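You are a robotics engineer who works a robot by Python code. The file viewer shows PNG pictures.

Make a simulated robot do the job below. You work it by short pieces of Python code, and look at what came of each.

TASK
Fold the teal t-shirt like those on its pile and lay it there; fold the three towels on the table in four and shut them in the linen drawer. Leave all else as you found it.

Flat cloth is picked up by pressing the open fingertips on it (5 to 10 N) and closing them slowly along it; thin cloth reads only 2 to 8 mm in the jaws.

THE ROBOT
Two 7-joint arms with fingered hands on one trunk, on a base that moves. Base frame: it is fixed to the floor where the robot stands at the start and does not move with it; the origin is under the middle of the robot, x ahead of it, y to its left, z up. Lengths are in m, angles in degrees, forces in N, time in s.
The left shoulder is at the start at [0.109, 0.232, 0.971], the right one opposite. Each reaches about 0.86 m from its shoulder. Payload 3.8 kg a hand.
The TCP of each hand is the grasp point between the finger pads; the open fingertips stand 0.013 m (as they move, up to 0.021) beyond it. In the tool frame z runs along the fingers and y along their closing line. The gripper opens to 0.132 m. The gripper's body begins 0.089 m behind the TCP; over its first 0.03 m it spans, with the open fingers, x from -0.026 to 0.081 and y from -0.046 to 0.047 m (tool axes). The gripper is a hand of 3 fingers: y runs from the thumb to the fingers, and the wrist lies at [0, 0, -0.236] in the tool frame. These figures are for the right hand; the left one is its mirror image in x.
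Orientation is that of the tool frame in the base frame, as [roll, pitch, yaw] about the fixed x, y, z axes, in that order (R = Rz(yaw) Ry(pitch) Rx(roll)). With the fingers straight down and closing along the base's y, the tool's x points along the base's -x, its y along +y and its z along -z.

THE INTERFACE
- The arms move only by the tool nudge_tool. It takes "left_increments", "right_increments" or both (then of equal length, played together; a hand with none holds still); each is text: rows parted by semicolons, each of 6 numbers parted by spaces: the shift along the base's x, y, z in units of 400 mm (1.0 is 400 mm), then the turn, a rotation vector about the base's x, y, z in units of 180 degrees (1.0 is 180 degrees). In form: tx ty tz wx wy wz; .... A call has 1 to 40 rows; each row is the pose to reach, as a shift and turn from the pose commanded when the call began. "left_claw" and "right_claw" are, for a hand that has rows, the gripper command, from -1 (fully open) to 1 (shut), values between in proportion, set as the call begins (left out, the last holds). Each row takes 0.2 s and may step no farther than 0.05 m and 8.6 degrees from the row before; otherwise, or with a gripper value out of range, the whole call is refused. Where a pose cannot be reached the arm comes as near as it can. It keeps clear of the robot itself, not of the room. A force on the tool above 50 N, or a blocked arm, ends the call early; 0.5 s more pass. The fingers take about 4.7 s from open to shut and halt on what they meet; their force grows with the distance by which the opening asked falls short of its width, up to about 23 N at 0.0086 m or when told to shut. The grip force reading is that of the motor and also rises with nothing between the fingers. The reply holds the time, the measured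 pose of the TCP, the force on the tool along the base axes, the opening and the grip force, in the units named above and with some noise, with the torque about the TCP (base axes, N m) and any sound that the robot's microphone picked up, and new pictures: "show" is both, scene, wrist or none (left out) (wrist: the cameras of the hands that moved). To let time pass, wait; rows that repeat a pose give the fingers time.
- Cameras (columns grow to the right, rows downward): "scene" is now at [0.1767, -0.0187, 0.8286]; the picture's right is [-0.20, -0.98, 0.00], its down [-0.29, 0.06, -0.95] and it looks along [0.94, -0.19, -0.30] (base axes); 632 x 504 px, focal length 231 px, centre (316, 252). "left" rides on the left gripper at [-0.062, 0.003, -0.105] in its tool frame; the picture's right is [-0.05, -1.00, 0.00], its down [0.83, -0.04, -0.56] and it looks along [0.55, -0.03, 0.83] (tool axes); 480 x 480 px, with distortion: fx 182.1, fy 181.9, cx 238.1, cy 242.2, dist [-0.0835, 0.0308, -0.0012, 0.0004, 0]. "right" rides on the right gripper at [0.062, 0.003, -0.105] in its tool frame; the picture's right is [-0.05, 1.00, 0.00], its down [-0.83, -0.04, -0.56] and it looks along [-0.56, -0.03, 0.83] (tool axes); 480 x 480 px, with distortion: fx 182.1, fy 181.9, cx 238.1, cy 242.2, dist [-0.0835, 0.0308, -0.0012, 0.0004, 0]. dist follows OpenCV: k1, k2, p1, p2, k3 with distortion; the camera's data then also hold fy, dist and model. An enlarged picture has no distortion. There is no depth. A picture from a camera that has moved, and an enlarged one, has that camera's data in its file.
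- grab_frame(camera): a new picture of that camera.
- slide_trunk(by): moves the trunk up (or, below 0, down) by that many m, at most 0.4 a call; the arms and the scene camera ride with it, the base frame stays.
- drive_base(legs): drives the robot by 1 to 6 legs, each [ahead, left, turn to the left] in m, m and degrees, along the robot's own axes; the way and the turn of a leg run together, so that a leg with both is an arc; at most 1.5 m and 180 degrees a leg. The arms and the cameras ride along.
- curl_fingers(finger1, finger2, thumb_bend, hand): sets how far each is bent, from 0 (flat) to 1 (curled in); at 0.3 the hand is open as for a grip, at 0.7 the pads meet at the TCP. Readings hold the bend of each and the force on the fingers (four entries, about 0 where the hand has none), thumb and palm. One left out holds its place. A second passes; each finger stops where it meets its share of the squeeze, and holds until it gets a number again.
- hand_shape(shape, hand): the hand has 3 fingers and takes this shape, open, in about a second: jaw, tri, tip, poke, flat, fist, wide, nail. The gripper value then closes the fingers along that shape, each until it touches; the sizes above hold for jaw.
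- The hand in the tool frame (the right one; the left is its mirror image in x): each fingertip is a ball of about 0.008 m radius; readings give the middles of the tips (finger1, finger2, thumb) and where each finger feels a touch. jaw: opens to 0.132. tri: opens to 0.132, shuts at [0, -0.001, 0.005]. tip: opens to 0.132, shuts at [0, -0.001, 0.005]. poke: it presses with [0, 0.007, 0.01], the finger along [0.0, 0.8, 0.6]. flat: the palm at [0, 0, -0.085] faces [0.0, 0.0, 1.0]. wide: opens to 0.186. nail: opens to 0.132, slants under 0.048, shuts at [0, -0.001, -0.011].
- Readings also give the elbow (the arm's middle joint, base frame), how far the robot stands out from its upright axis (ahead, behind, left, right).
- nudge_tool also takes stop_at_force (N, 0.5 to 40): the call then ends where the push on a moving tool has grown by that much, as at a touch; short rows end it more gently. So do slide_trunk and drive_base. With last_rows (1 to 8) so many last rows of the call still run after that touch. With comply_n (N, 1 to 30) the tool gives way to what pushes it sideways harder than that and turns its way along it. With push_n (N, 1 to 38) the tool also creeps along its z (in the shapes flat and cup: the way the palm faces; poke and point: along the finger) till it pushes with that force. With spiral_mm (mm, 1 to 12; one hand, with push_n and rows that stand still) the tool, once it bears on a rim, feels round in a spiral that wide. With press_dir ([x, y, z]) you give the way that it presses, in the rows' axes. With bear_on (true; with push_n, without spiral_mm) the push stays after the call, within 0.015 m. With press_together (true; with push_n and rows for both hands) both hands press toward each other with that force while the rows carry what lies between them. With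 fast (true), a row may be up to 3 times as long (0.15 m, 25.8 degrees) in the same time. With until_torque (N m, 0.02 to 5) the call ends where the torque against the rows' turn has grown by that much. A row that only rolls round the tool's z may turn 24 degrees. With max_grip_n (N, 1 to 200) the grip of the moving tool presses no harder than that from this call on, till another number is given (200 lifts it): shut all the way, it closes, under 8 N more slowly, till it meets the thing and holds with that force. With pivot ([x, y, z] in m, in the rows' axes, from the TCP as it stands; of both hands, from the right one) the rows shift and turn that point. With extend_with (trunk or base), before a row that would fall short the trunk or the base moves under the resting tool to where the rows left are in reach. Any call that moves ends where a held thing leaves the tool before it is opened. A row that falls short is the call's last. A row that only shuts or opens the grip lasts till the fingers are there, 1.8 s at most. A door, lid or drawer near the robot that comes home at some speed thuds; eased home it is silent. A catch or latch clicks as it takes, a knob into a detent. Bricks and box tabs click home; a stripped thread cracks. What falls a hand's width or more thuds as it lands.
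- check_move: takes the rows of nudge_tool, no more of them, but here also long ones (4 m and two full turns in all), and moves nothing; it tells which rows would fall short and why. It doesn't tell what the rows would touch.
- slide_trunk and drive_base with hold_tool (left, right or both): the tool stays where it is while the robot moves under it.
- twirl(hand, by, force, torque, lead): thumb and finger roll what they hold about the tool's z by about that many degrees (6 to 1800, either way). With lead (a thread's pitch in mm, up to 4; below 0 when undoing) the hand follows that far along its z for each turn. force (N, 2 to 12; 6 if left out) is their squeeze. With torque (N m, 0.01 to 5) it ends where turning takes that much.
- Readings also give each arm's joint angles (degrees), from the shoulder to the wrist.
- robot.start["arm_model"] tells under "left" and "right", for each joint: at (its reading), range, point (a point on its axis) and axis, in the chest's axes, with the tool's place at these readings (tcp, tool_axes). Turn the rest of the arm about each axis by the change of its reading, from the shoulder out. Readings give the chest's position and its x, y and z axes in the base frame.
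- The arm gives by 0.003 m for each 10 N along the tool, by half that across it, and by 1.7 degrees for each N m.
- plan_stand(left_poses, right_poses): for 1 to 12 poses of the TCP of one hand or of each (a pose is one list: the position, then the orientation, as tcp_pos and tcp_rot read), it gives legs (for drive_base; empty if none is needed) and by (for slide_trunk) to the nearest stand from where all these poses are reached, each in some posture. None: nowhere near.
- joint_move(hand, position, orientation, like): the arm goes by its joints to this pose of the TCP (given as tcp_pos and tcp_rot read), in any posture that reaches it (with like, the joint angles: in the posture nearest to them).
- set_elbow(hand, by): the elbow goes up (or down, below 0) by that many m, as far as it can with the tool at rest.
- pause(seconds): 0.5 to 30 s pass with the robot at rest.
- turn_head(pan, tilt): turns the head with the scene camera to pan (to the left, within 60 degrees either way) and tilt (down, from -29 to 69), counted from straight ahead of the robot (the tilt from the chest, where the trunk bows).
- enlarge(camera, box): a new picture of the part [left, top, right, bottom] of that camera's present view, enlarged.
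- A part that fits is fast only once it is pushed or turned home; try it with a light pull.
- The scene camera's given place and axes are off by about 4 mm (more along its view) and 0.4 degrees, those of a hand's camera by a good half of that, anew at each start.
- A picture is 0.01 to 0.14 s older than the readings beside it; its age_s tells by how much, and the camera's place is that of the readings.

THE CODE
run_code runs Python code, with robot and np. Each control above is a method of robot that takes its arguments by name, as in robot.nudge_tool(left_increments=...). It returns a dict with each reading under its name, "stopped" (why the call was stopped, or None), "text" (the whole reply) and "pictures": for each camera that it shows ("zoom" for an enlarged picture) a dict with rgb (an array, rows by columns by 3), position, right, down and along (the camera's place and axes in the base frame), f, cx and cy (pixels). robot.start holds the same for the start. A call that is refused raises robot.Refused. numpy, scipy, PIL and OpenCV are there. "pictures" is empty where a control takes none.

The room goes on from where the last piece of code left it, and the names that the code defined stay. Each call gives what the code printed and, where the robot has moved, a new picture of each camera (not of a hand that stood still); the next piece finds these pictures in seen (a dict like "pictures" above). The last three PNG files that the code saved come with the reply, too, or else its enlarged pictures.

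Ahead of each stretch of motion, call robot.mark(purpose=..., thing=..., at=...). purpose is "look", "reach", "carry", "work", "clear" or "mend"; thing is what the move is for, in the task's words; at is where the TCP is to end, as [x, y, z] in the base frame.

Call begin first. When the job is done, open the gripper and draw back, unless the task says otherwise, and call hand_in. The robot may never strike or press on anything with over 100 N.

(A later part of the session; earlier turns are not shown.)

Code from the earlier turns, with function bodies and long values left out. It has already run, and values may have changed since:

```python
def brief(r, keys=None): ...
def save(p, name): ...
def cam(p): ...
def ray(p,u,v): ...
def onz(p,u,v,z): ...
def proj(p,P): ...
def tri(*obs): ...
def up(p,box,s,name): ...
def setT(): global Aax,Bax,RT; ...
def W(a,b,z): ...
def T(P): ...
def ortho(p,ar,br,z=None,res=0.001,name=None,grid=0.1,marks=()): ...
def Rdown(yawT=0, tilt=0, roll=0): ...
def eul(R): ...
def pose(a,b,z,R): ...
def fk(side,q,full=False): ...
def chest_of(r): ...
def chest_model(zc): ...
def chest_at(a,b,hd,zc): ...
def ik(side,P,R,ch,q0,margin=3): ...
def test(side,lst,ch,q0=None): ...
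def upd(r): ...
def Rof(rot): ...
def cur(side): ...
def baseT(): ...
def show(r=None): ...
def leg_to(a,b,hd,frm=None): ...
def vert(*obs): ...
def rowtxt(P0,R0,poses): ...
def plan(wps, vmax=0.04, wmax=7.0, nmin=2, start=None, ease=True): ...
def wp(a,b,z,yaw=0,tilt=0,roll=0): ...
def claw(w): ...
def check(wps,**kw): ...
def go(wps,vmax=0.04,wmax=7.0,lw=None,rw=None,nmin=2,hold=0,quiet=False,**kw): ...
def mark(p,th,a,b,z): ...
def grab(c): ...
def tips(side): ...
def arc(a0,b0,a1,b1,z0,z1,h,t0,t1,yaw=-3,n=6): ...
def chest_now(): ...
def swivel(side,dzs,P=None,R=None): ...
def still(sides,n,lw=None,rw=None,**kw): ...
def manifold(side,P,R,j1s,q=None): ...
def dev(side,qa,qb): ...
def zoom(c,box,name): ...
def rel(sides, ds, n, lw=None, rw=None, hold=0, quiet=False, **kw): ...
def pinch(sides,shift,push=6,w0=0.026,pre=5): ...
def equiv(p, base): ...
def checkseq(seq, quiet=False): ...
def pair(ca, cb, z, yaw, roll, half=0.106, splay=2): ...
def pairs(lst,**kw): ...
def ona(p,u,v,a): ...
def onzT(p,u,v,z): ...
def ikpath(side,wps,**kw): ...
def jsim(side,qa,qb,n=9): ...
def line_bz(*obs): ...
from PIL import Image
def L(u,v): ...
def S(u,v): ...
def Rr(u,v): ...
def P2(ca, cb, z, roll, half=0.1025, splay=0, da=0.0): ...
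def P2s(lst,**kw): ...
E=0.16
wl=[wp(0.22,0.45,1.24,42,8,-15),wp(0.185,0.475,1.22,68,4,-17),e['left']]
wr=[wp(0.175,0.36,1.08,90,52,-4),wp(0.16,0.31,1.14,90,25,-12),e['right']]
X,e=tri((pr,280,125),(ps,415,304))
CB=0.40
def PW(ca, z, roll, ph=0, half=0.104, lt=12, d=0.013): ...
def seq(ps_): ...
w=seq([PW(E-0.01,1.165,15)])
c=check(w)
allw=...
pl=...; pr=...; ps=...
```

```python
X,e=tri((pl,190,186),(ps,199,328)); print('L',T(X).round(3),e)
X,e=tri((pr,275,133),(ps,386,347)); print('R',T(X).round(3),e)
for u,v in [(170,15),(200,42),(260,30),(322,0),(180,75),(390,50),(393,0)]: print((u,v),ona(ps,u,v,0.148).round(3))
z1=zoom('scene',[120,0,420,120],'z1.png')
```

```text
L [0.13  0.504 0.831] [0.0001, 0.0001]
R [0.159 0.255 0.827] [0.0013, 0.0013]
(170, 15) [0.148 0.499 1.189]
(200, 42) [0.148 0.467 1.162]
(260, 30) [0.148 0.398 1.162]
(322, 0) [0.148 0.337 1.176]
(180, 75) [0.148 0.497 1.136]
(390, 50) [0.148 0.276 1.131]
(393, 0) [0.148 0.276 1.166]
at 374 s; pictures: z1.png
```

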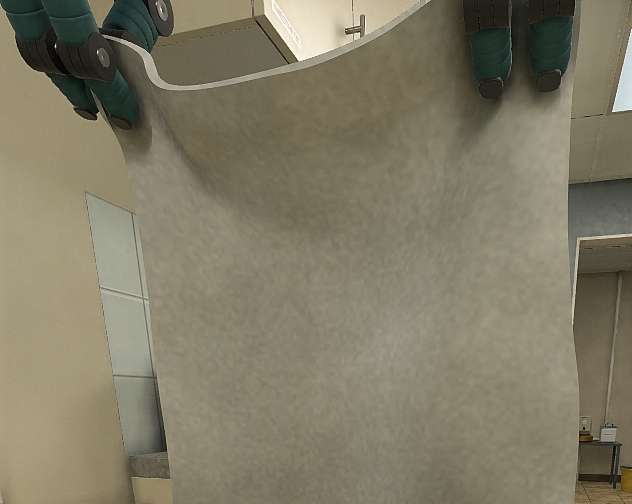

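```python
CB=0.394
kw=dict(half=0.113,d=0.011)
w=seq([PW(E+0.012,1.148,15,**kw),PW(E+0.065,1.118,15,**kw),PW(E+0.13,1.058,15,**kw),PW(E+0.195,0.99,18,**kw)])
c=check(w,vmax=0.03)
if 'every row' in c['text']:
    mark('work','white towel',E+0.195,CB-0.113,0.98)
    go(w,vmax=0.03)
    ps=grab('scene'); pl=grab('left'); pr=grab('right')
    a_=ortho(ps,(0.05,0.42),(0.2,0.58),0.822,0.001,0.05 and None,0.05)
    b_=ortho(pl,(0.05,0.42),(0.2,0.58),0.822,0.001,None,0.05)
    c_=ortho(pr,(0.05,0.42),(0.2,0.58),0.822,0.001,None,0.05)
    Image.fromarray(np.hstack([a_,b_,c_])).save('o.png')
```

```text
10 rows: every row is in reach
left fingertips at the last pose, as now bent (base frame): [[0.879, 0.598, 0.989], [0.871, 0.576, 0.982], [0.876, 0.586, 0.99]]
right fingertips at the last pose, as now bent (base frame): [[0.787, 0.365, 0.971], [0.797, 0.387, 0.972], [0.805, 0.37, 0.978]]
EXTRA ["left joints allow a turn about the tool's z of: [220.0, -120.0]", "right joints allow a turn about the tool's z of: [290.0, -50.0]"]
t 376.8 stopped: None {}
  left T [0.3554 0.5063 0.9902] z [ 0.3   0.21 -0.93] y [-0.95 -0.   -0.3 ] F [-0.1 -0.9  0.8] w 0.0 g 23.2 ff [0.0, 0.0, 0.1, 0.1, 0.0, 0.0] q [124, 59, -102, 79, -88, 75, 48]
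  right T [0.3558 0.2806 0.9796] z [ 0.31  0.   -0.95] y [-0.95  0.   -0.31] F [0.3 1.6 0.2] w 0.0 g 22.7 ff [0.0, 0.0, 0.1, 0.0, 0.0, 0.0] q [118, 25, -80, 56, 86, -81, -123]
  base [-0.295  0.252 -0.1  ] chest [0.2011, 0.5787, 1.1296] trunk [-0.425, 0.056]
at 377 s; pictures: scene, right, left, o.png
```

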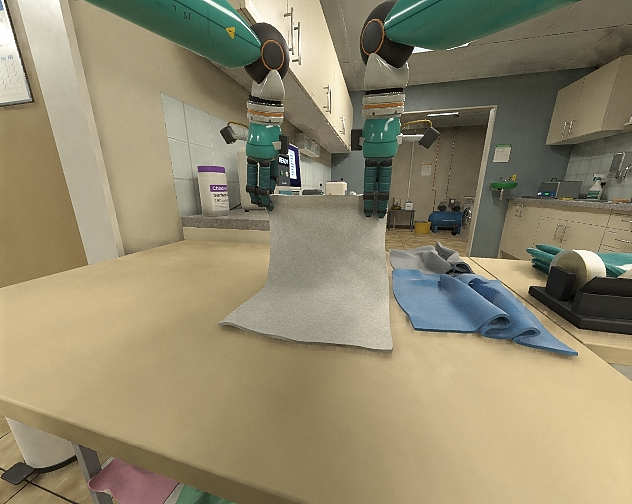

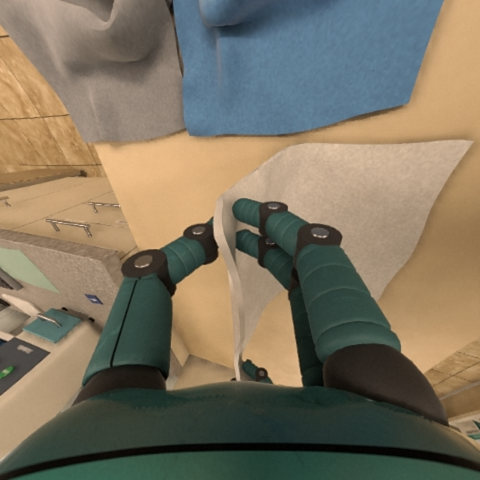

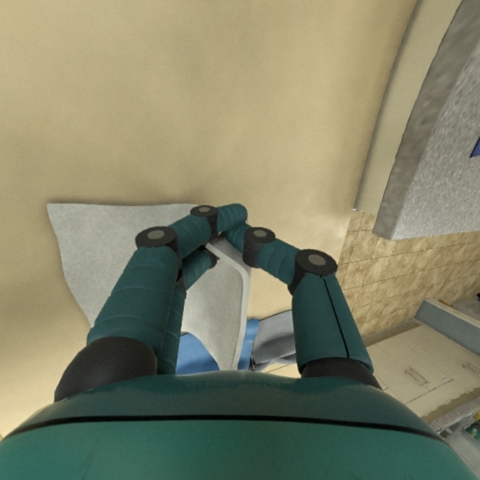

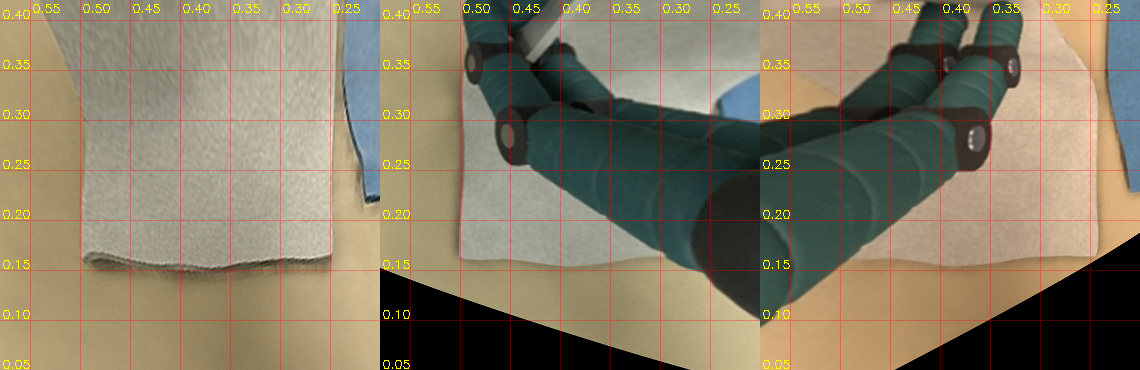

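```python
CB=0.384
kw=dict(half=0.111,d=0.011)
w=seq([PW(E+0.15,0.96,22,30,**kw),PW(E+0.088,0.90,30,60,**kw),PW(E+0.030,0.85,38,90,**kw)])
c=check(w,vmax=0.03)
if 'every row' in c['text']:
    mark('work','white towel',E+0.04,CB-0.111,0.85)
    go(w,vmax=0.03)
    z1=zoom('scene',[180,220,430,380],'z1.png')
```

```text
8 rows: every row is in reach
left fingertips at the last pose, as now bent (base frame): [[0.721, 0.647, 0.848], [0.716, 0.625, 0.841], [0.718, 0.635, 0.85]]
right fingertips at the last pose, as now bent (base frame): [[0.643, 0.413, 0.841], [0.652, 0.435, 0.843], [0.658, 0.42, 0.853]]
EXTRA ["left joints allow a turn about the tool's z of: [300.0, -110.0]", "right joints allow a turn about the tool's z of: [320.0, -150.0]"]
t 379.3 stopped: None {}
  left T [0.189  0.4956 0.8504] z [ 0.6   0.21 -0.77] y [-0.79 -0.01 -0.61] F [ 1.1 -0.4  1.6] w 0.0 g 23.0 ff [0.0, 0.0, 0.0, 0.1, 0.0, 0.0] q [112, 69, -114, 134, -143, 76, 111]
  right T [0.1998 0.2739 0.8495] z [ 0.61 -0.   -0.79] y [-0.79 -0.   -0.61] F [0.8 0.9 0.2] w 0.0 g 22.6 ff [0.0, 0.0, 0.0, 0.1, 0.0, 0.0] q [110, 32, -96, 112, 47, -82, -66]
  base [-0.295  0.252 -0.1  ] chest [0.2008, 0.5791, 1.1301] trunk [-0.425, 0.056]
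at 379 s; pictures: scene, right, left, z1.png
```

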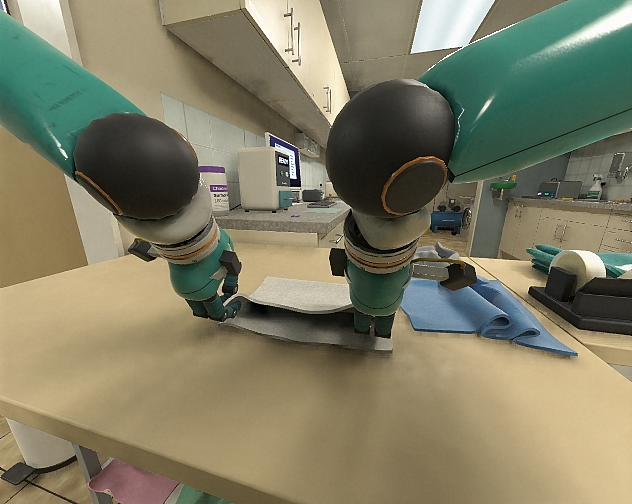

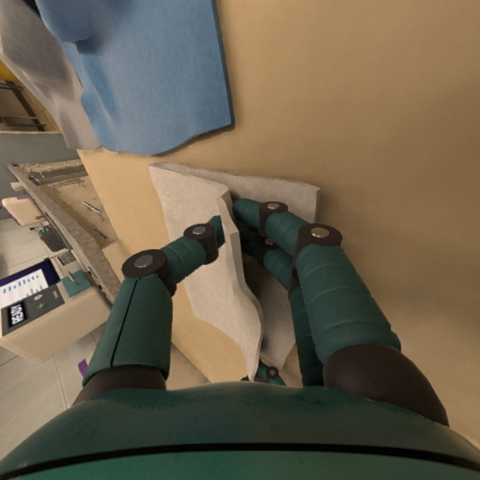

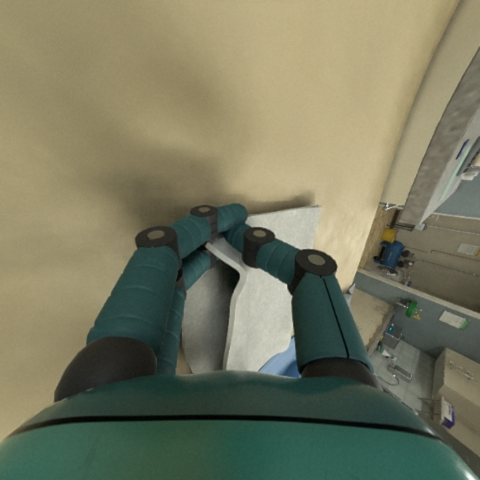

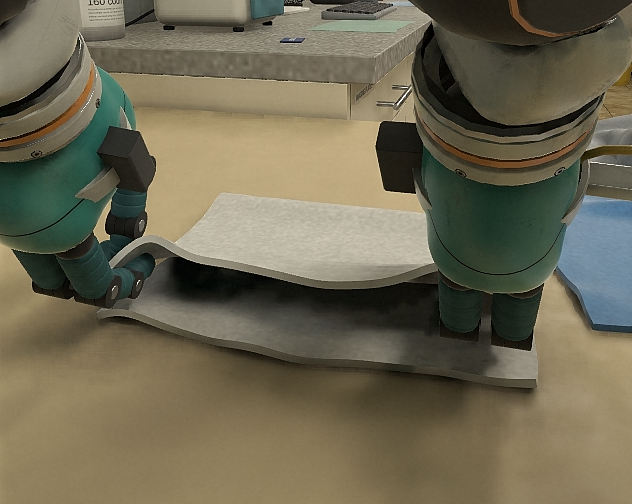

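```python
def PM(cb,z,a0=0.18,a1=0.315,sp=5):
    return {'right':wp(a0,cb,z,0,sp),'left':wp(a1,cb,z,0,-sp)}
e=PM(0.371,0.885)
wl=[wp(0.186,0.497,0.855,90,12,-38),wp(0.15,0.515,0.885,88,8,-33),wp(0.19,0.51,0.93,55,0,-12),wp(0.29,0.43,0.92,15,-4,0),e['left']]
wr=[wp(0.197,0.272,0.854,90,0,-38),wp(0.155,0.265,0.885,88,0,-33),wp(0.14,0.29,0.92,55,2,-14),wp(0.165,0.345,0.91,15,5,-2),e['right']]
ikpath('left',wl); ikpath('right',wr)
c=check({'left':wl,'right':wr})
if 'every row' in c['text']:
    mark('clear','white towel',0.155,0.265,0.885)
    go({'left':wl[:1],'right':wr[:1]},nmin=4,lw=0.024,rw=0.024,quiet=True)
    go({'left':wl[1:2],'right':wr[1:2]},vmax=0.025,quiet=True)
    mark('reach','white towel',0.18,0.371,0.885)
    go({'left':wl[2:],'right':wr[2:]},lw=0.05,rw=0.05)
    ps=grab('scene'); pl=grab('left'); pr=grab('right')
    ims=[ortho(p,(0.08,0.42),(0.2,0.56),0.828,0.001,None,0.05) for p in (ps,pl,pr)]
    Image.fromarray(np.hstack(ims)).save('o.png')
    z1=zoom('scene',[180,220,430,380],'z1.png')
```

```text
([113, 72, -114, 137, -141, 75, 108], np.float64(0.0))
   ([148, 80, -144, 137, -119, 46, 80], np.float64(0.0))
   ([147, 80, -137, 120, -79, 46, 24], np.float64(0.0))
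   ([136, 70, -127, 101, -62, 56, -11], np.float64(0.0))
   ([127, 51, -118, 75, -54, 69, -37], np.float64(0.0))
   ([120, 36, -113, 57, -54, 74, -55], np.float64(0.0))
   ([120, 36, -113, 57, -54, 74, -55], np.float64(0.0))
   ([111, 33, -95, 115, 50, -83, -65], np.float64(0.0))
   ([114, 33, -85, 115, 69, -90, -57], np.float64(0.0))
   ([113, 30, -79, 103, 83, -93, -48], np.float64(0.0))
   ([112, 26, -76, 94, 85, -92, -31], np.float64(0.0))
   ([110, 21, -75, 83, 86, -89, -14], np.float64(0.0))
   ([109, 17, -76, 77, 84, -87, -7], np.float64(0.0))
16 rows: every row is in reach
left fingertips at the last pose, as now bent (base frame): [[0.802, 0.471, 0.88], [0.78, 0.482, 0.88], [0.79, 0.474, 0.884]]
right fingertips at the last pose, as now bent (base frame): [[0.655, 0.531, 0.877], [0.677, 0.521, 0.88], [0.66, 0.511, 0.88]]
EXTRA ["left joints allow a turn about the tool's z of: [300.0, -120.0]", "right joints allow a turn about the tool's z of: [320.0, -150.0]"]
EXTRA ["left joints allow a turn about the tool's z of: [280.0, -80.0]", "right joints allow a turn about the tool's z of: [260.0, -150.0]"]
EXTRA ["left joints allow a turn about the tool's z of: [120.0, -240.0]", "right joints allow a turn about the tool's z of: [180.0, -160.0]"]
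t 385.4 stopped: None {}
  left T [0.3153 0.3717 0.885 ] z [-0.09  0.   -1.  ] y [0. 1. 0.] F [-0.4  0.6  0.1] w 0.0486 g 0.1 ff [0.1, 0.0, 0.1, 0.0, 0.0, 0.1] q [116, 38, -102, 57, -63, 79, -52]
  right T [0.1801 0.3713 0.8854] z [ 0.09  0.   -1.  ] y [-0.  1.  0.] F [0.3 0.  0.2] w 0.0498 g 0.1 ff [0.0, 0.1, 0.0, 0.0, 0.0, 0.1] q [110, 17, -76, 77, 84, -87, -8]
  base [-0.295  0.252 -0.1  ] chest [0.2016, 0.5786, 1.1281] trunk [-0.425, 0.056]
at 385 s; pictures: scene, right, left, o.png, z1.png
```

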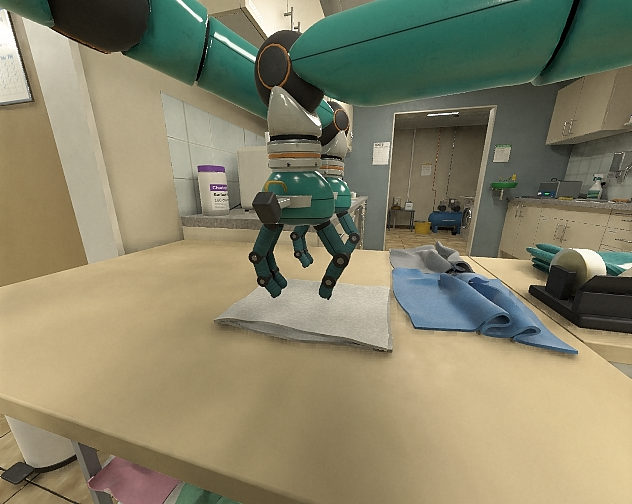

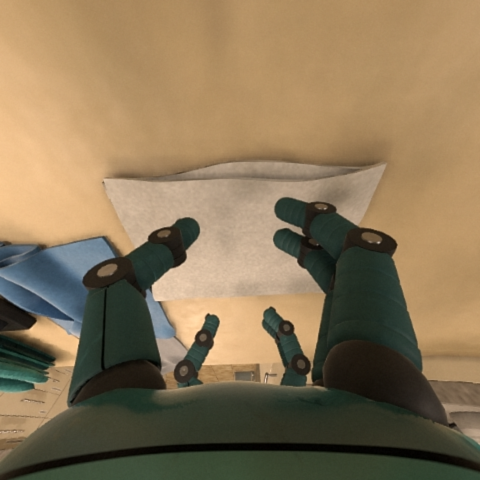

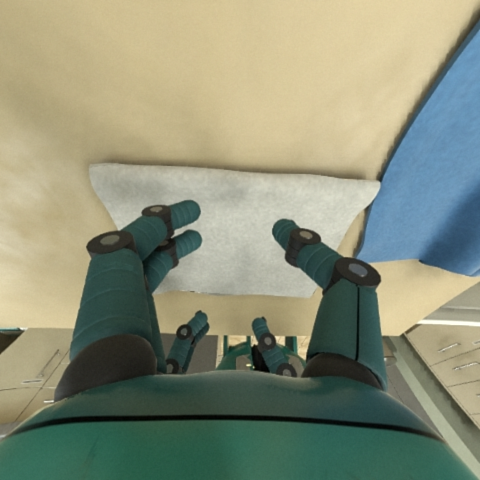

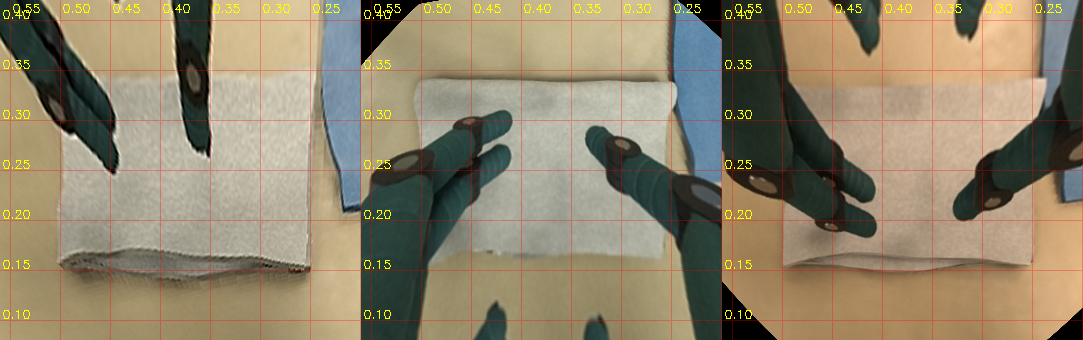

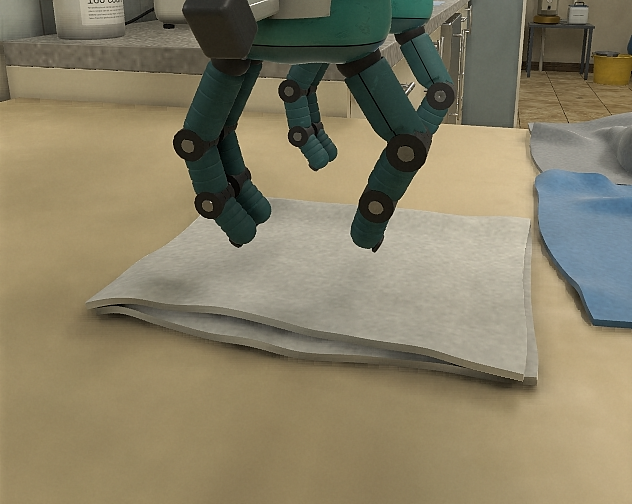

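```python
e=PM(0.374,0.843,0.182,0.314)
mark('reach','white towel',0.182,0.374,0.838)
go({s:[e[s]] for s in e},vmax=0.025,quiet=True)
mark('work','white towel',0.182,0.374,0.835)
pinch(['left','right'],{},w0=0.05)
z1=zoom('scene',[180,220,430,380],'z1.png')
```

```text
EXTRA ["left joints allow a turn about the tool's z of: [120.0, -240.0]", "right joints allow a turn about the tool's z of: [180.0, -160.0]"]
EXTRA ['left_mean force: [-0.48, 0.8, 3.49]', 'right_mean force: [-0.04, 0.05, 3.06]']
EXTRA ['left_mean force: [-0.76, 1.41, 5.51]', 'right_mean force: [1.16, 0.03, 5.3]']
t 392.7 stopped: None {}
  left T [0.3132 0.3738 0.8373] z [-0.08  0.01 -1.  ] y [0.   1.   0.01] F [-1.4  1.2  5.9] w 0.0053 g 22.9 ff [0.1, 0.0, 0.0, 0.0, 0.0, 0.0] q [112, 37, -103, 58, -66, 74, -51]
  right T [0.1837 0.3741 0.835 ] z [ 0.1  0.  -1. ] y [0.   1.   0.01] F [1.  0.2 6.1] w 0.0082 g 22.8 ff [0.0, 0.0, 0.0, 0.0, 0.1, 0.1] q [105, 15, -78, 74, 80, -83, -8]
  base [-0.295  0.252 -0.1  ] chest [0.2011, 0.5786, 1.1279] trunk [-0.425, 0.056]
at 393 s; pictures: scene, right, left, z1.png
```

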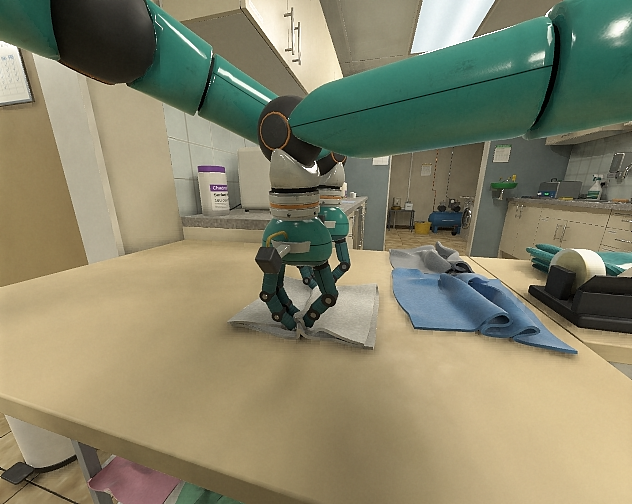

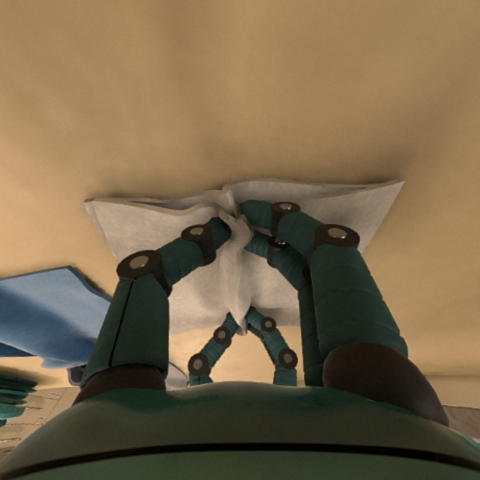

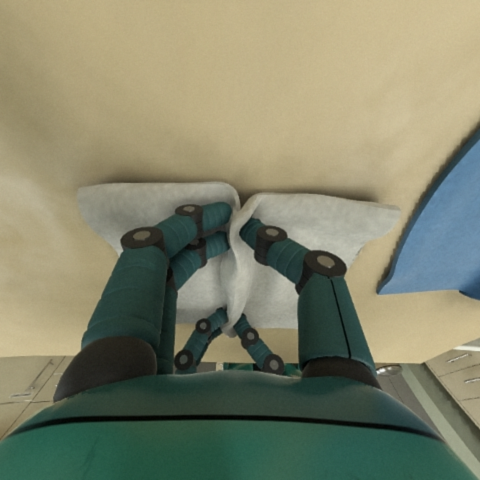

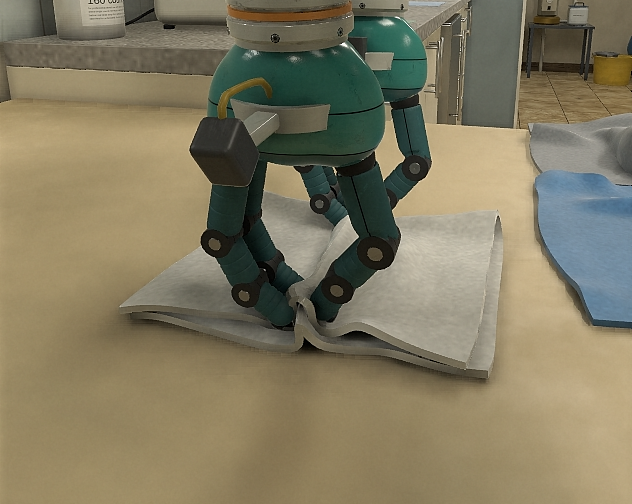

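```python
def P3(ca,cb,z,yaw,roll=0,half=0.066,sp=5):
    d=np.array([np.cos(np.radians(yaw)),np.sin(np.radians(yaw))])*half
    return {'left':wp(ca+d[0],cb+d[1],z,yaw,-sp,-roll),'right':wp(ca-d[0],cb-d[1],z,yaw,sp,-roll)}
w=seq([P3(0.248,0.374,0.90,0),P3(0.24,0.365,0.97,5),P3(0.20,0.28,1.02,48,5),P3(0.16,0.16,1.02,90,12)])
ikpath('left',w['left']); ikpath('right',w['right'])
c=check(w,vmax=0.035,wmax=6)
if 'every row' in c['text']:
    mark('carry','white towel',0.16,0.094,1.02)
    go(w,vmax=0.035,wmax=6)
    z1=zoom('scene',[350,130,630,380],'z1.png')
```

```text
([113, 38, -103, 58, -65, 76, -51], np.float64(0.0))
   ([123, 42, -101, 60, -61, 86, -46], np.float64(0.0))
   ([129, 48, -101, 71, -57, 82, -20], np.float64(0.0))
   ([134, 52, -104, 84, -56, 74, 8], np.float64(0.0))
   ([141, 51, -108, 97, -59, 64, 41], np.float64(0.0))
   ([150, 43, -112, 104, -61, 57, 75], np.float64(0.0))
   ([151, 41, -112, 104, -61, 56, 80], np.float64(0.0))
   ([107, 15, -77, 75, 81, -85, -8], np.float64(0.0))
   ([115, 21, -70, 80, 90, -94, -12], np.float64(0.0))
   ([116, 31, -67, 91, 93, -98, -29], np.float64(0.0))
   ([113, 43, -63, 104, 95, -99, -51], np.float64(0.0))
   ([108, 55, -60, 114, 94, -98, -75], np.float64(0.0))
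   ([102, 68, -56, 120, 95, -94, -102], np.float64(0.0))
   ([101, 70, -55, 120, 95, -93, -107], np.float64(0.0))
20 rows: every row is in reach
left fingertips at the last pose, as now bent (base frame): [[0.588, 0.409, 1.008], [0.579, 0.387, 1.01], [0.602, 0.39, 1.015]]
right fingertips at the last pose, as now bent (base frame): [[0.531, 0.264, 1.01], [0.54, 0.286, 1.011], [0.554, 0.268, 1.016]]
EXTRA ["left joints allow a turn about the tool's z of: [260.0, -110.0]", "right joints allow a turn about the tool's z of: [280.0, -60.0]"]
t 397.2 stopped: None {}
  left T [0.1602 0.2252 1.0166] z [ 0.21 -0.09 -0.97] y [-0.98 -0.01 -0.21] F [ 0.  -2.   0.4] w 0.0041 g 23.2 ff [0.0, 0.0, 0.1, 0.0, 0.0, 0.0] q [150, 41, -112, 105, -63, 56, 81]
  right T [0.1595 0.0938 1.0169] z [ 0.21  0.08 -0.97] y [-0.98 -0.   -0.21] F [0.2 2.2 0. ] w 0.007 g 22.8 ff [0.0, 0.1, 0.0, 0.0, 0.0, 0.1] q [100, 70, -54, 121, 94, -94, -107]
  base [-0.295  0.252 -0.1  ] chest [0.2019, 0.5786, 1.1283] trunk [-0.425, 0.056]
at 397 s; pictures: scene, right, left, z1.png
```

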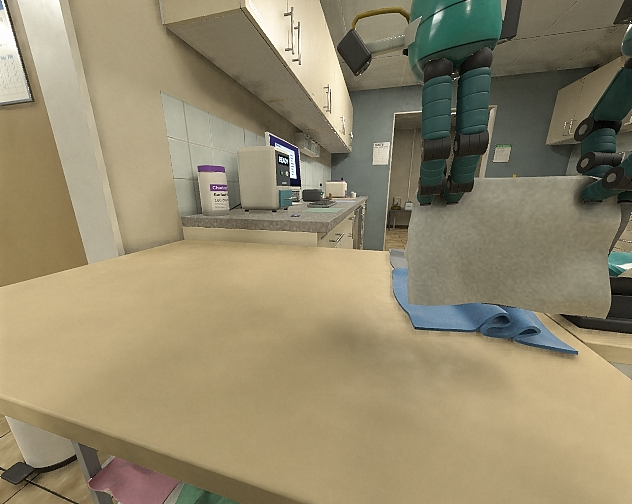

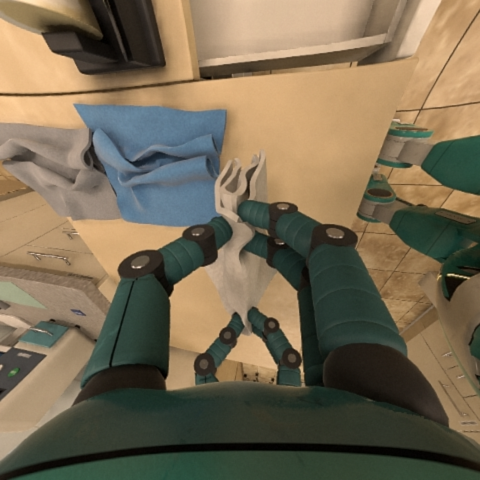

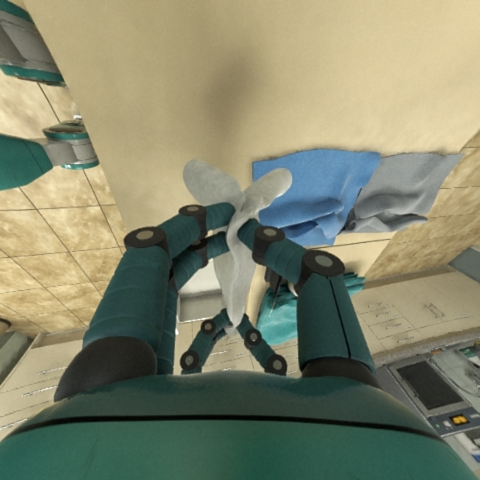

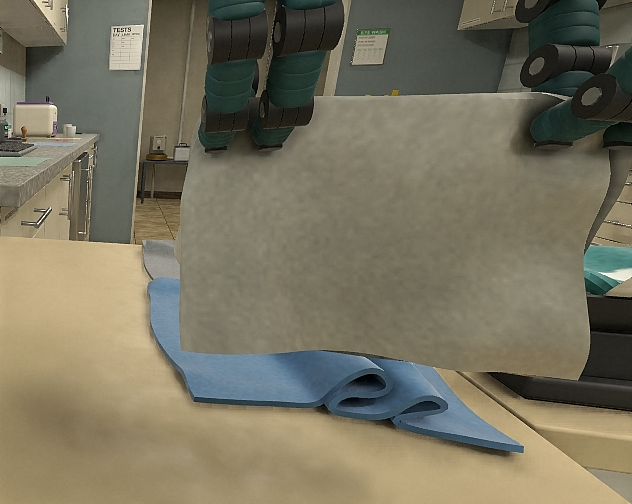

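```python
ps=grab('scene'); pl=grab('left'); pr=grab('right')
X,e=tri((pl,188,163),(ps,410,304)); print('L near',T(X).round(3),e)
X,e=tri((pr,264,153),(ps,609,317)); print('R near',T(X).round(3),e)
print('L far',onzT(pl,288,172,0.915).round(3),'R far',onzT(pr,236,158,0.915).round(3))
mark('carry','white towel',0.16,-0.271,1.02)
r=upd(robot.drive_base(legs=[leg_to(-0.295,-0.112,0)])); show(r)
r=upd(robot.turn_head(pan=-15,tilt=35))
```

```text
L near [0.129 0.24  0.903] [0.0002, 0.0002]
R near [0.152 0.067 0.902] [0.0019, 0.0019]
L far [0.242 0.233 0.915] R far [0.182 0.071 0.915]
t 402.1 stopped: None {}
  left T [ 0.1574 -0.1546  1.0165] z [ 0.21 -0.1  -0.97] y [-0.98  0.   -0.21] F [-0.5 -2.   0.1] w 0.0041 g 22.6 ff [0.1, 0.0, 0.0, 0.1, 0.0, 0.0] q [150, 41, -112, 105, -63, 56, 81]
  right T [ 0.1559 -0.2865  1.0169] z [ 0.21  0.08 -0.97] y [-0.98  0.01 -0.21] F [ 0.2  2.  -0.2] w 0.007 g 23.2 ff [0.0, 0.0, 0.0, 0.1, 0.0, 0.0] q [100, 70, -54, 120, 94, -94, -107]
  base [-0.294 -0.122 -0.4  ] chest [0.0616, 0.228, 1.1283] trunk [-0.425, 0.056]
at 403 s; pictures: scene, right, left
```

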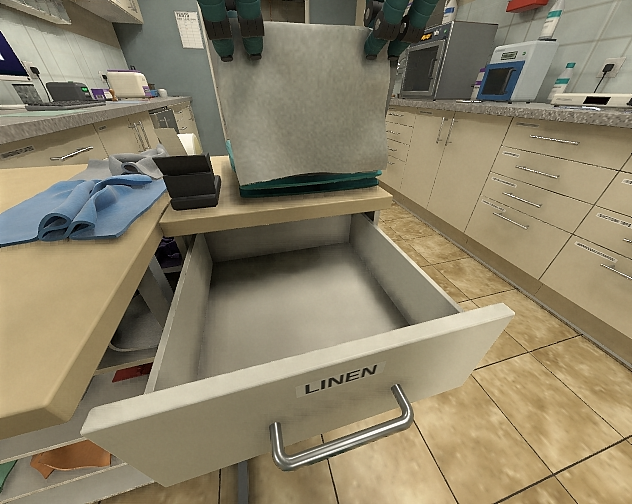

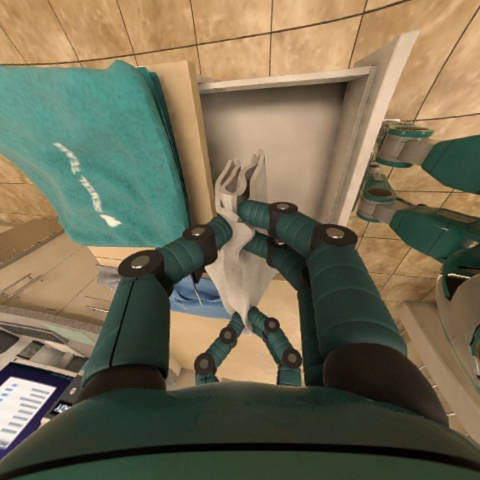

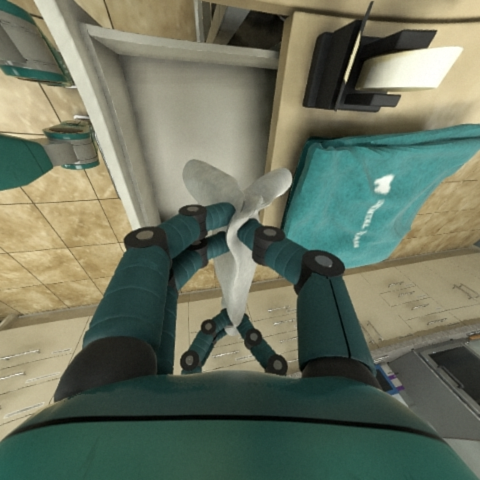

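```python
ps=grab('scene'); pl=grab('left'); pr=grab('right')
for n,o in [('panel top R outer',((ps,515,313),(pr,419,32))),('top front-right corner',((ps,392,194),(pr,187,60))),('floor back right',((ps,349,242),)),('wall R at panel',((ps,459,312),(pr,372,67))),('wall L at panel',((ps,146,392),(pl,88,24)))]:
    if len(o)>1:
        X,e=tri(*o); print(n,T(X).round(3),e)
    else: print(n,onzT(*o[0],0.641).round(3))
print('counter edge',[onzT(pl,u,v,0.82).round(3) for u,v in [(291,12),(280,100),(273,165)]],[onzT(pr,u,v,0.82).round(3) for u,v in [(188,62),(197,130),(207,200)]])
print('panel inner top',[onzT(ps,u,v,0.785).round(3) for u,v in [(92,408),(300,355),(504,304)]])
print('floor L',[onzT(pl,u,v,0.641).round(3) for u,v in [(120,56),(270,70)]],'floor R',[onzT(pr,u,v,0.641).round(3) for u,v in [(346,83),(205,95)]])
z1=zoom('left',[160,130,330,300],'z1.png')
```

```text
panel top R outer [-0.005 -0.402  0.782] [0.0008, 0.0008]
top front-right corner [ 0.258 -0.402  0.82 ] [0.0032, 0.0032]
floor back right [ 0.382 -0.378  0.641]
wall R at panel [ 0.026 -0.379  0.754] [0.0085, 0.0085]
wall L at panel [ 0.027 -0.025  0.76 ] [0.0018, 0.0018]
counter edge [array([ 0.252, -0.002,  0.82 ]), array([ 0.255, -0.078,  0.82 ]), array([ 0.26 , -0.167,  0.82 ])] [array([ 0.255, -0.402,  0.82 ]), array([ 0.257, -0.326,  0.82 ]), array([ 0.26 , -0.211,  0.82 ])]
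panel inner top [array([ 0.01 , -0.004,  0.785]), array([ 0.009, -0.164,  0.785]), array([ 0.007, -0.398,  0.785])]
floor L [array([ 0.021, -0.031,  0.641]), array([ 0.298, -0.029,  0.641])] floor R [array([ 0.021, -0.377,  0.641]), array([ 0.303, -0.376,  0.641])]
at 403 s; pictures: z1.png
```

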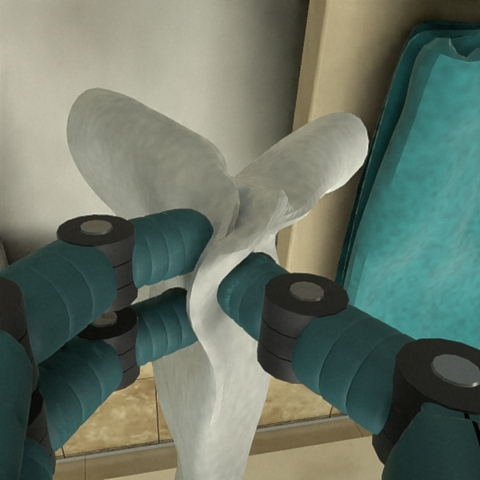

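```python
DB=-0.20
def PD(ca,z,roll,cb=None): return P3(ca,DB if cb is None else cb,z,90,roll,half=0.065)
w1=seq([PD(0.15,0.93,14),PD(0.155,0.85,20),PD(0.20,0.79,28),PD(0.22,0.76,30),PD(0.195,0.742,30)])
w2=seq([PD(0.16,0.712,28),PD(0.13,0.672,22)])
ikpath('left',w1['left']+w2['left']); ikpath('right',w1['right']+w2['right'])
c=check({s:w1[s]+w2[s] for s in w1},vmax=0.03)
if 'every row' in c['text']:
    mark('carry','white towel',0.13,DB-0.065,0.672)
    go(w1,vmax=0.03)
    z1=zoom('left',[110,100,370,340],'z1.png'); z2=zoom('right',[110,100,370,340],'z2.png')
```

```text
([150, 41, -113, 107, -65, 53, 83], np.float64(0.0))
   ([144, 34, -122, 114, -89, 40, 105], np.float64(0.0))
   ([129, 25, -126, 108, -123, 44, 129], np.float64(0.0))
   ([118, 20, -127, 106, -136, 51, 139], np.float64(0.0))
   ([113, 18, -128, 103, -135, 47, 138], np.float64(0.0))
   ([99, 69, -55, 122, 92, -92, -105], np.float64(0.0))
   ([87, 66, -63, 128, 71, -83, -99], np.float64(0.0))
   ([76, 60, -71, 121, 43, -73, -97], np.float64(0.0))
   ([67, 56, -77, 120, 29, -70, -92], np.float64(0.0))
   ([64, 54, -78, 118, 31, -68, -92], np.float64(0.0))
15 rows: every row is in reach
left fingertips at the last pose, as now bent (base frame): [[0.431, 0.083, 0.664], [0.421, 0.061, 0.665], [0.441, 0.066, 0.672]]
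right fingertips at the last pose, as now bent (base frame): [[0.374, -0.06, 0.665], [0.383, -0.038, 0.665], [0.395, -0.055, 0.673]]
EXTRA ["left joints allow a turn about the tool's z of: [330.0, -100.0]", "right joints allow a turn about the tool's z of: [280.0, -140.0]"]
t 406.3 stopped: None {}
  left T [ 0.1952 -0.1347  0.742 ] z [ 0.5  -0.09 -0.86] y [-0.87  0.   -0.5 ] F [ 0.  -1.2  0.9] w 0.0041 g 23.1 ff [0.0, 0.0, 0.0, 0.0, 0.0, 0.0] q [120, 23, -125, 105, -133, 49, 134]
  right T [ 0.1942 -0.265   0.7423] z [ 0.5   0.09 -0.86] y [-0.87  0.   -0.5 ] F [0.4 1.7 0. ] w 0.0066 g 23.5 ff [0.0, 0.1, 0.0, 0.0, 0.0, 0.0] q [71, 57, -75, 119, 33, -69, -94]
  base [-0.294 -0.122 -0.4  ] chest [0.0619, 0.2293, 1.1279] trunk [-0.425, 0.056]
at 407 s; pictures: scene, right, left, z1.png, z2.png
```

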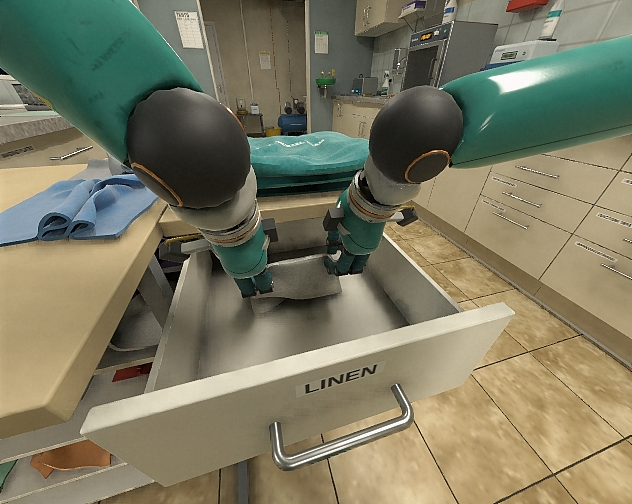

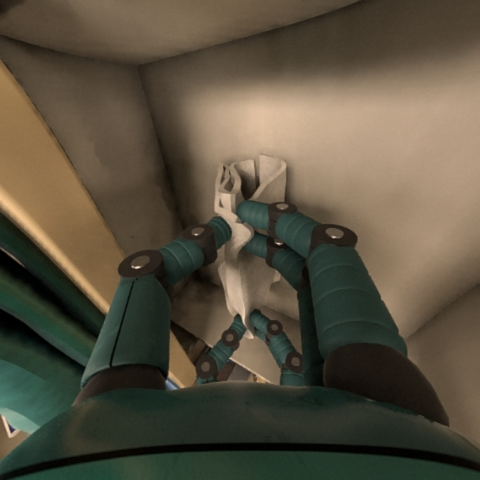

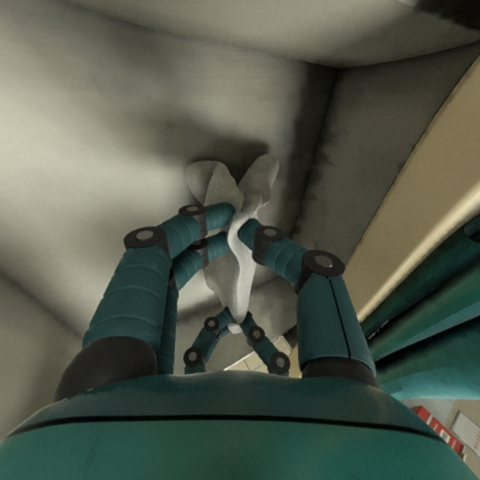

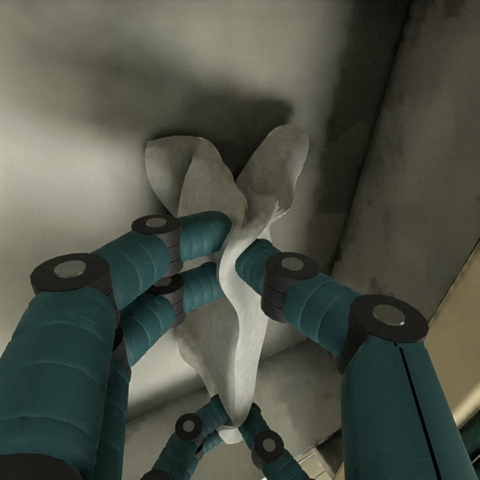

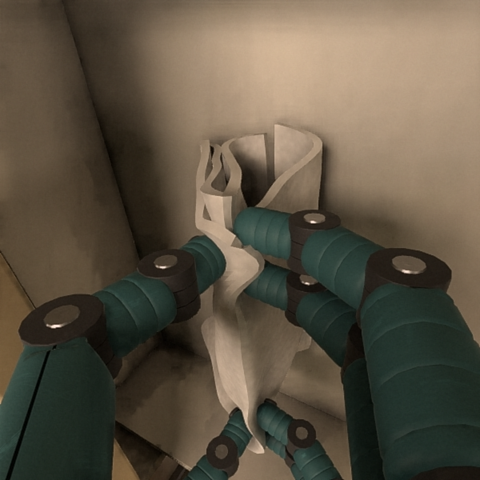

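```python
z0=zoom('scene',[235,240,365,330],'z0.png')
z1=zoom('left',[170,135,300,265],'z1.png'); z2=zoom('right',[195,135,305,245],'z2.png')
pl=grab('left'); pr=grab('right'); ps=grab('scene')
for n,u,v in [('nearL',190,162),('farL',275,156)]: print(n,onzT(pl,u,v,0.643).round(3))
for n,u,v in [('a',260,153),('b',254,159),('c',220,162),('d',226,164)]: print(n,onzT(pr,u,v,0.643).round(3))
```

```text
nearL [ 0.196 -0.113  0.643]
farL [ 0.303 -0.115  0.643]
a [ 0.224 -0.292  0.643]
b [ 0.23  -0.285  0.643]
c [ 0.275 -0.279  0.643]
d [ 0.267 -0.277  0.643]
at 407 s; pictures: z0.png, z1.png, z2.png
```

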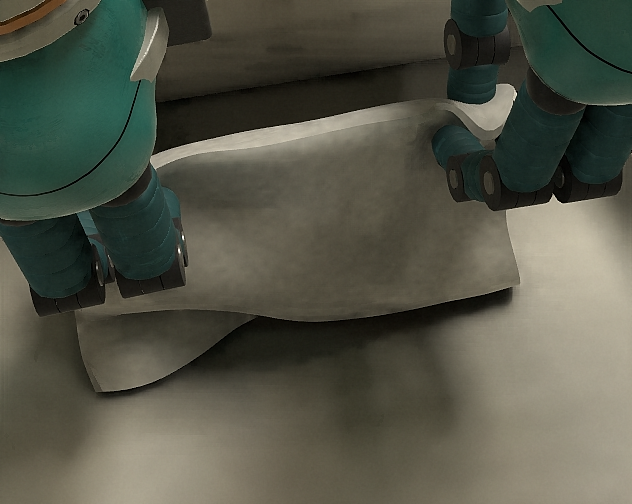

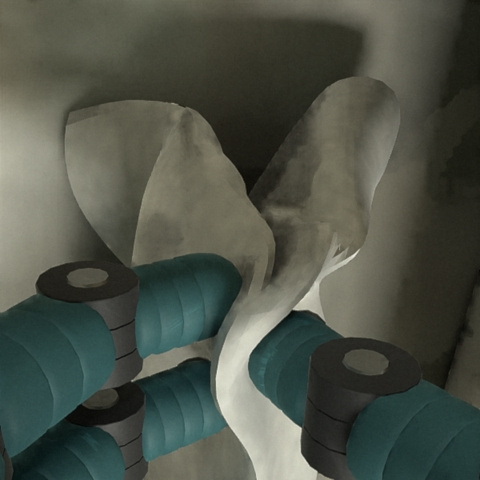

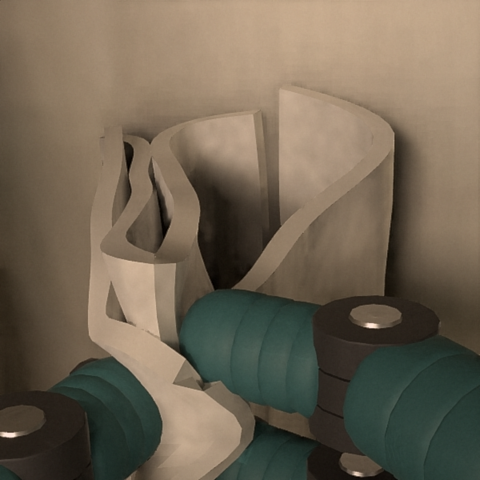

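```python
w1=seq([PD(0.195,0.772,35),PD(0.235,0.772,45)])
w2=seq([PD(0.22,0.755,45),PD(0.185,0.738,42),PD(0.16,0.71,36),PD(0.145,0.675,28)])
ikpath('left',w1['left']+w2['left']); ikpath('right',w1['right']+w2['right'])
c=check({s:w1[s]+w2[s] for s in w1},vmax=0.03)
if 'every row' in c['text']:
    mark('mend','white towel',0.235,DB-0.065,0.772)
    go(w1,vmax=0.02,wmax=4,hold=1)
    z0=zoom('scene',[235,230,365,320],'z0.png')
    z1=zoom('left',[150,125,300,275],'z1.png'); z2=zoom('right',[180,125,330,275],'z2.png')
```

```text
([123, 24, -125, 109, -135, 53, 136], np.float64(0.0))
   ([117, 19, -127, 108, -148, 65, 146], np.float64(0.0))
   ([111, 18, -127, 104, -141, 54, 141], np.float64(0.0))
   ([111, 18, -127, 104, -141, 54, 141], np.float64(0.0))
   ([72, 59, -74, 123, 30, -72, -92], np.float64(0.0))
   ([65, 56, -77, 122, 11, -72, -87], np.float64(0.0))
   ([63, 54, -79, 118, 23, -68, -89], np.float64(0.0))
   ([63, 54, -79, 118, 23, -68, -89], np.float64(0.0))
8 rows: every row is in reach
left fingertips at the last pose, as now bent (base frame): [[0.445, 0.077, 0.666], [0.436, 0.055, 0.668], [0.454, 0.061, 0.676]]
right fingertips at the last pose, as now bent (base frame): [[0.391, -0.066, 0.667], [0.399, -0.044, 0.667], [0.41, -0.061, 0.677]]
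EXTRA ["left joints allow a turn about the tool's z of: [340.0, -70.0]", "right joints allow a turn about the tool's z of: [240.0, -150.0]"]
t 408.1 stopped: None {}
  left T [ 0.2352 -0.1352  0.7722] z [ 0.7  -0.09 -0.71] y [-0.71  0.   -0.71] F [ 0.3 -1.   1.2] w 0.0041 g 23.0 ff [0.0, 0.0, 0.1, 0.0, 0.0, 0.0] q [119, 22, -126, 105, -147, 61, 141]
  right T [ 0.2353 -0.2652  0.7711] z [ 0.7   0.09 -0.71] y [-0.71 -0.   -0.7 ] F [0.6 1.5 0.2] w 0.0066 g 22.9 ff [0.0, 0.0, 0.1, 0.0, 0.0, 0.0] q [69, 57, -75, 119, 15, -69, -89]
  base [-0.294 -0.122 -0.4  ] chest [0.0611, 0.2298, 1.1298] trunk [-0.425, 0.056]
at 409 s; pictures: scene, right, left, z0.png, z1.png, z2.png
```

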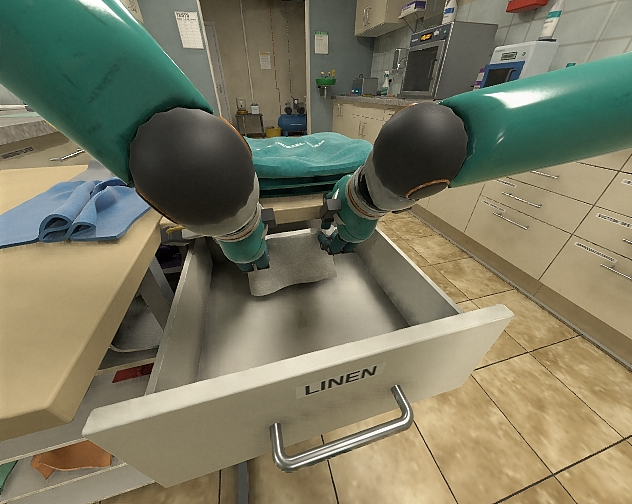

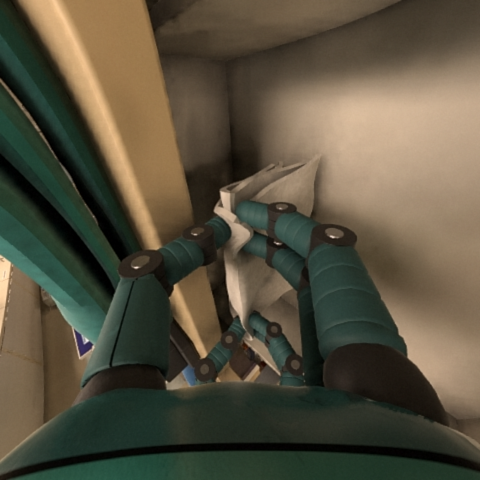

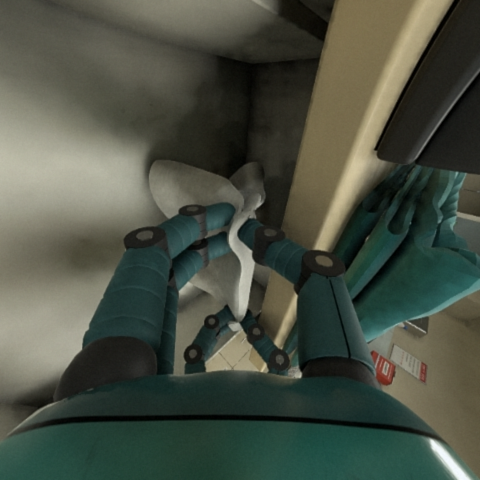

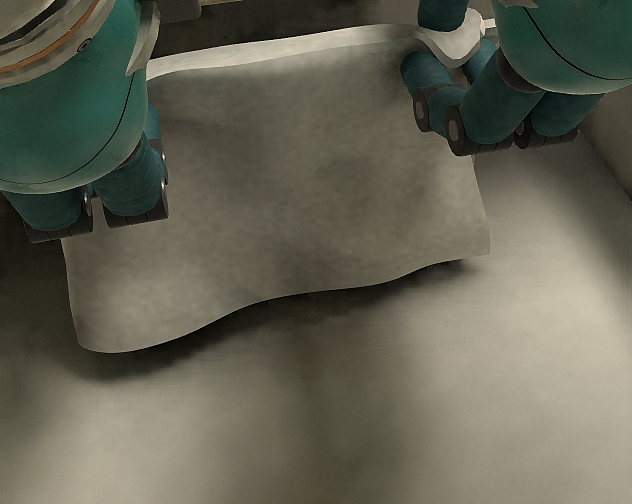

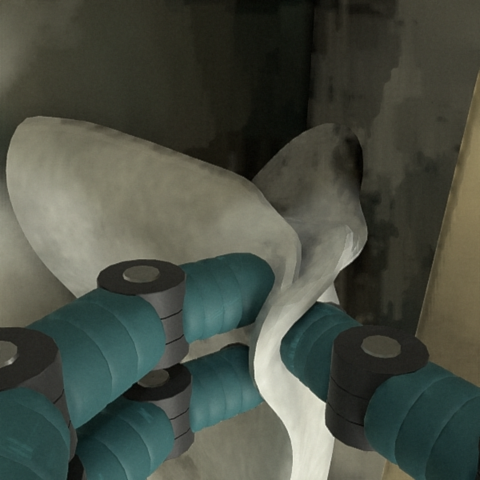

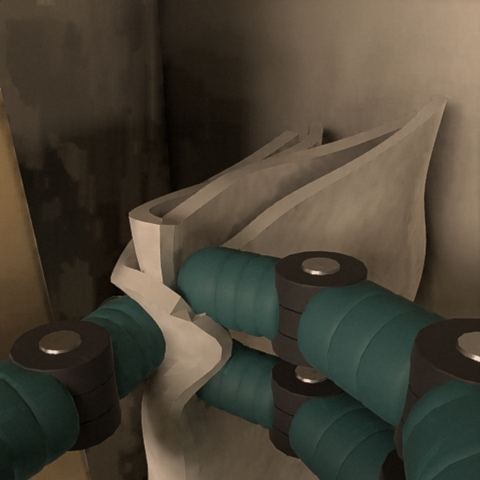

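```python
for n,o in [('L near',((z0,82,348),(z1,20,119))),('R near',((z0,489,254),(z2,446,99)))]:
    X,e=tri(*o); print(n,T(X).round(3),e)
for u,v in [(110,353),(180,338),(270,300),(380,282),(440,262)]:
    print((u,v),[onzT(z0,u,v,z).round(3).tolist() for z in (0.655,0.665)])
print(onzT(z1,330,124,0.66),onzT(z2,318,127,0.66))
```

```text
L near [ 0.236 -0.113  0.656] [0.0002, 0.0002]
R near [ 0.239 -0.29   0.659] [0.0038, 0.0038]
(110, 353) [[0.231, -0.123, 0.655], [0.221, -0.124, 0.665]]
(180, 338) [[0.232, -0.151, 0.655], [0.222, -0.151, 0.665]]
(270, 300) [[0.244, -0.191, 0.655], [0.233, -0.189, 0.665]]
(380, 282) [[0.243, -0.239, 0.655], [0.232, -0.236, 0.665]]
(440, 262) [[0.248, -0.267, 0.655], [0.237, -0.264, 0.665]]
[ 0.37650064 -0.13358706  0.66      ] [ 0.27804212 -0.2791736   0.66      ]
at 409 s; pictures: none, as the robot has not moved
```

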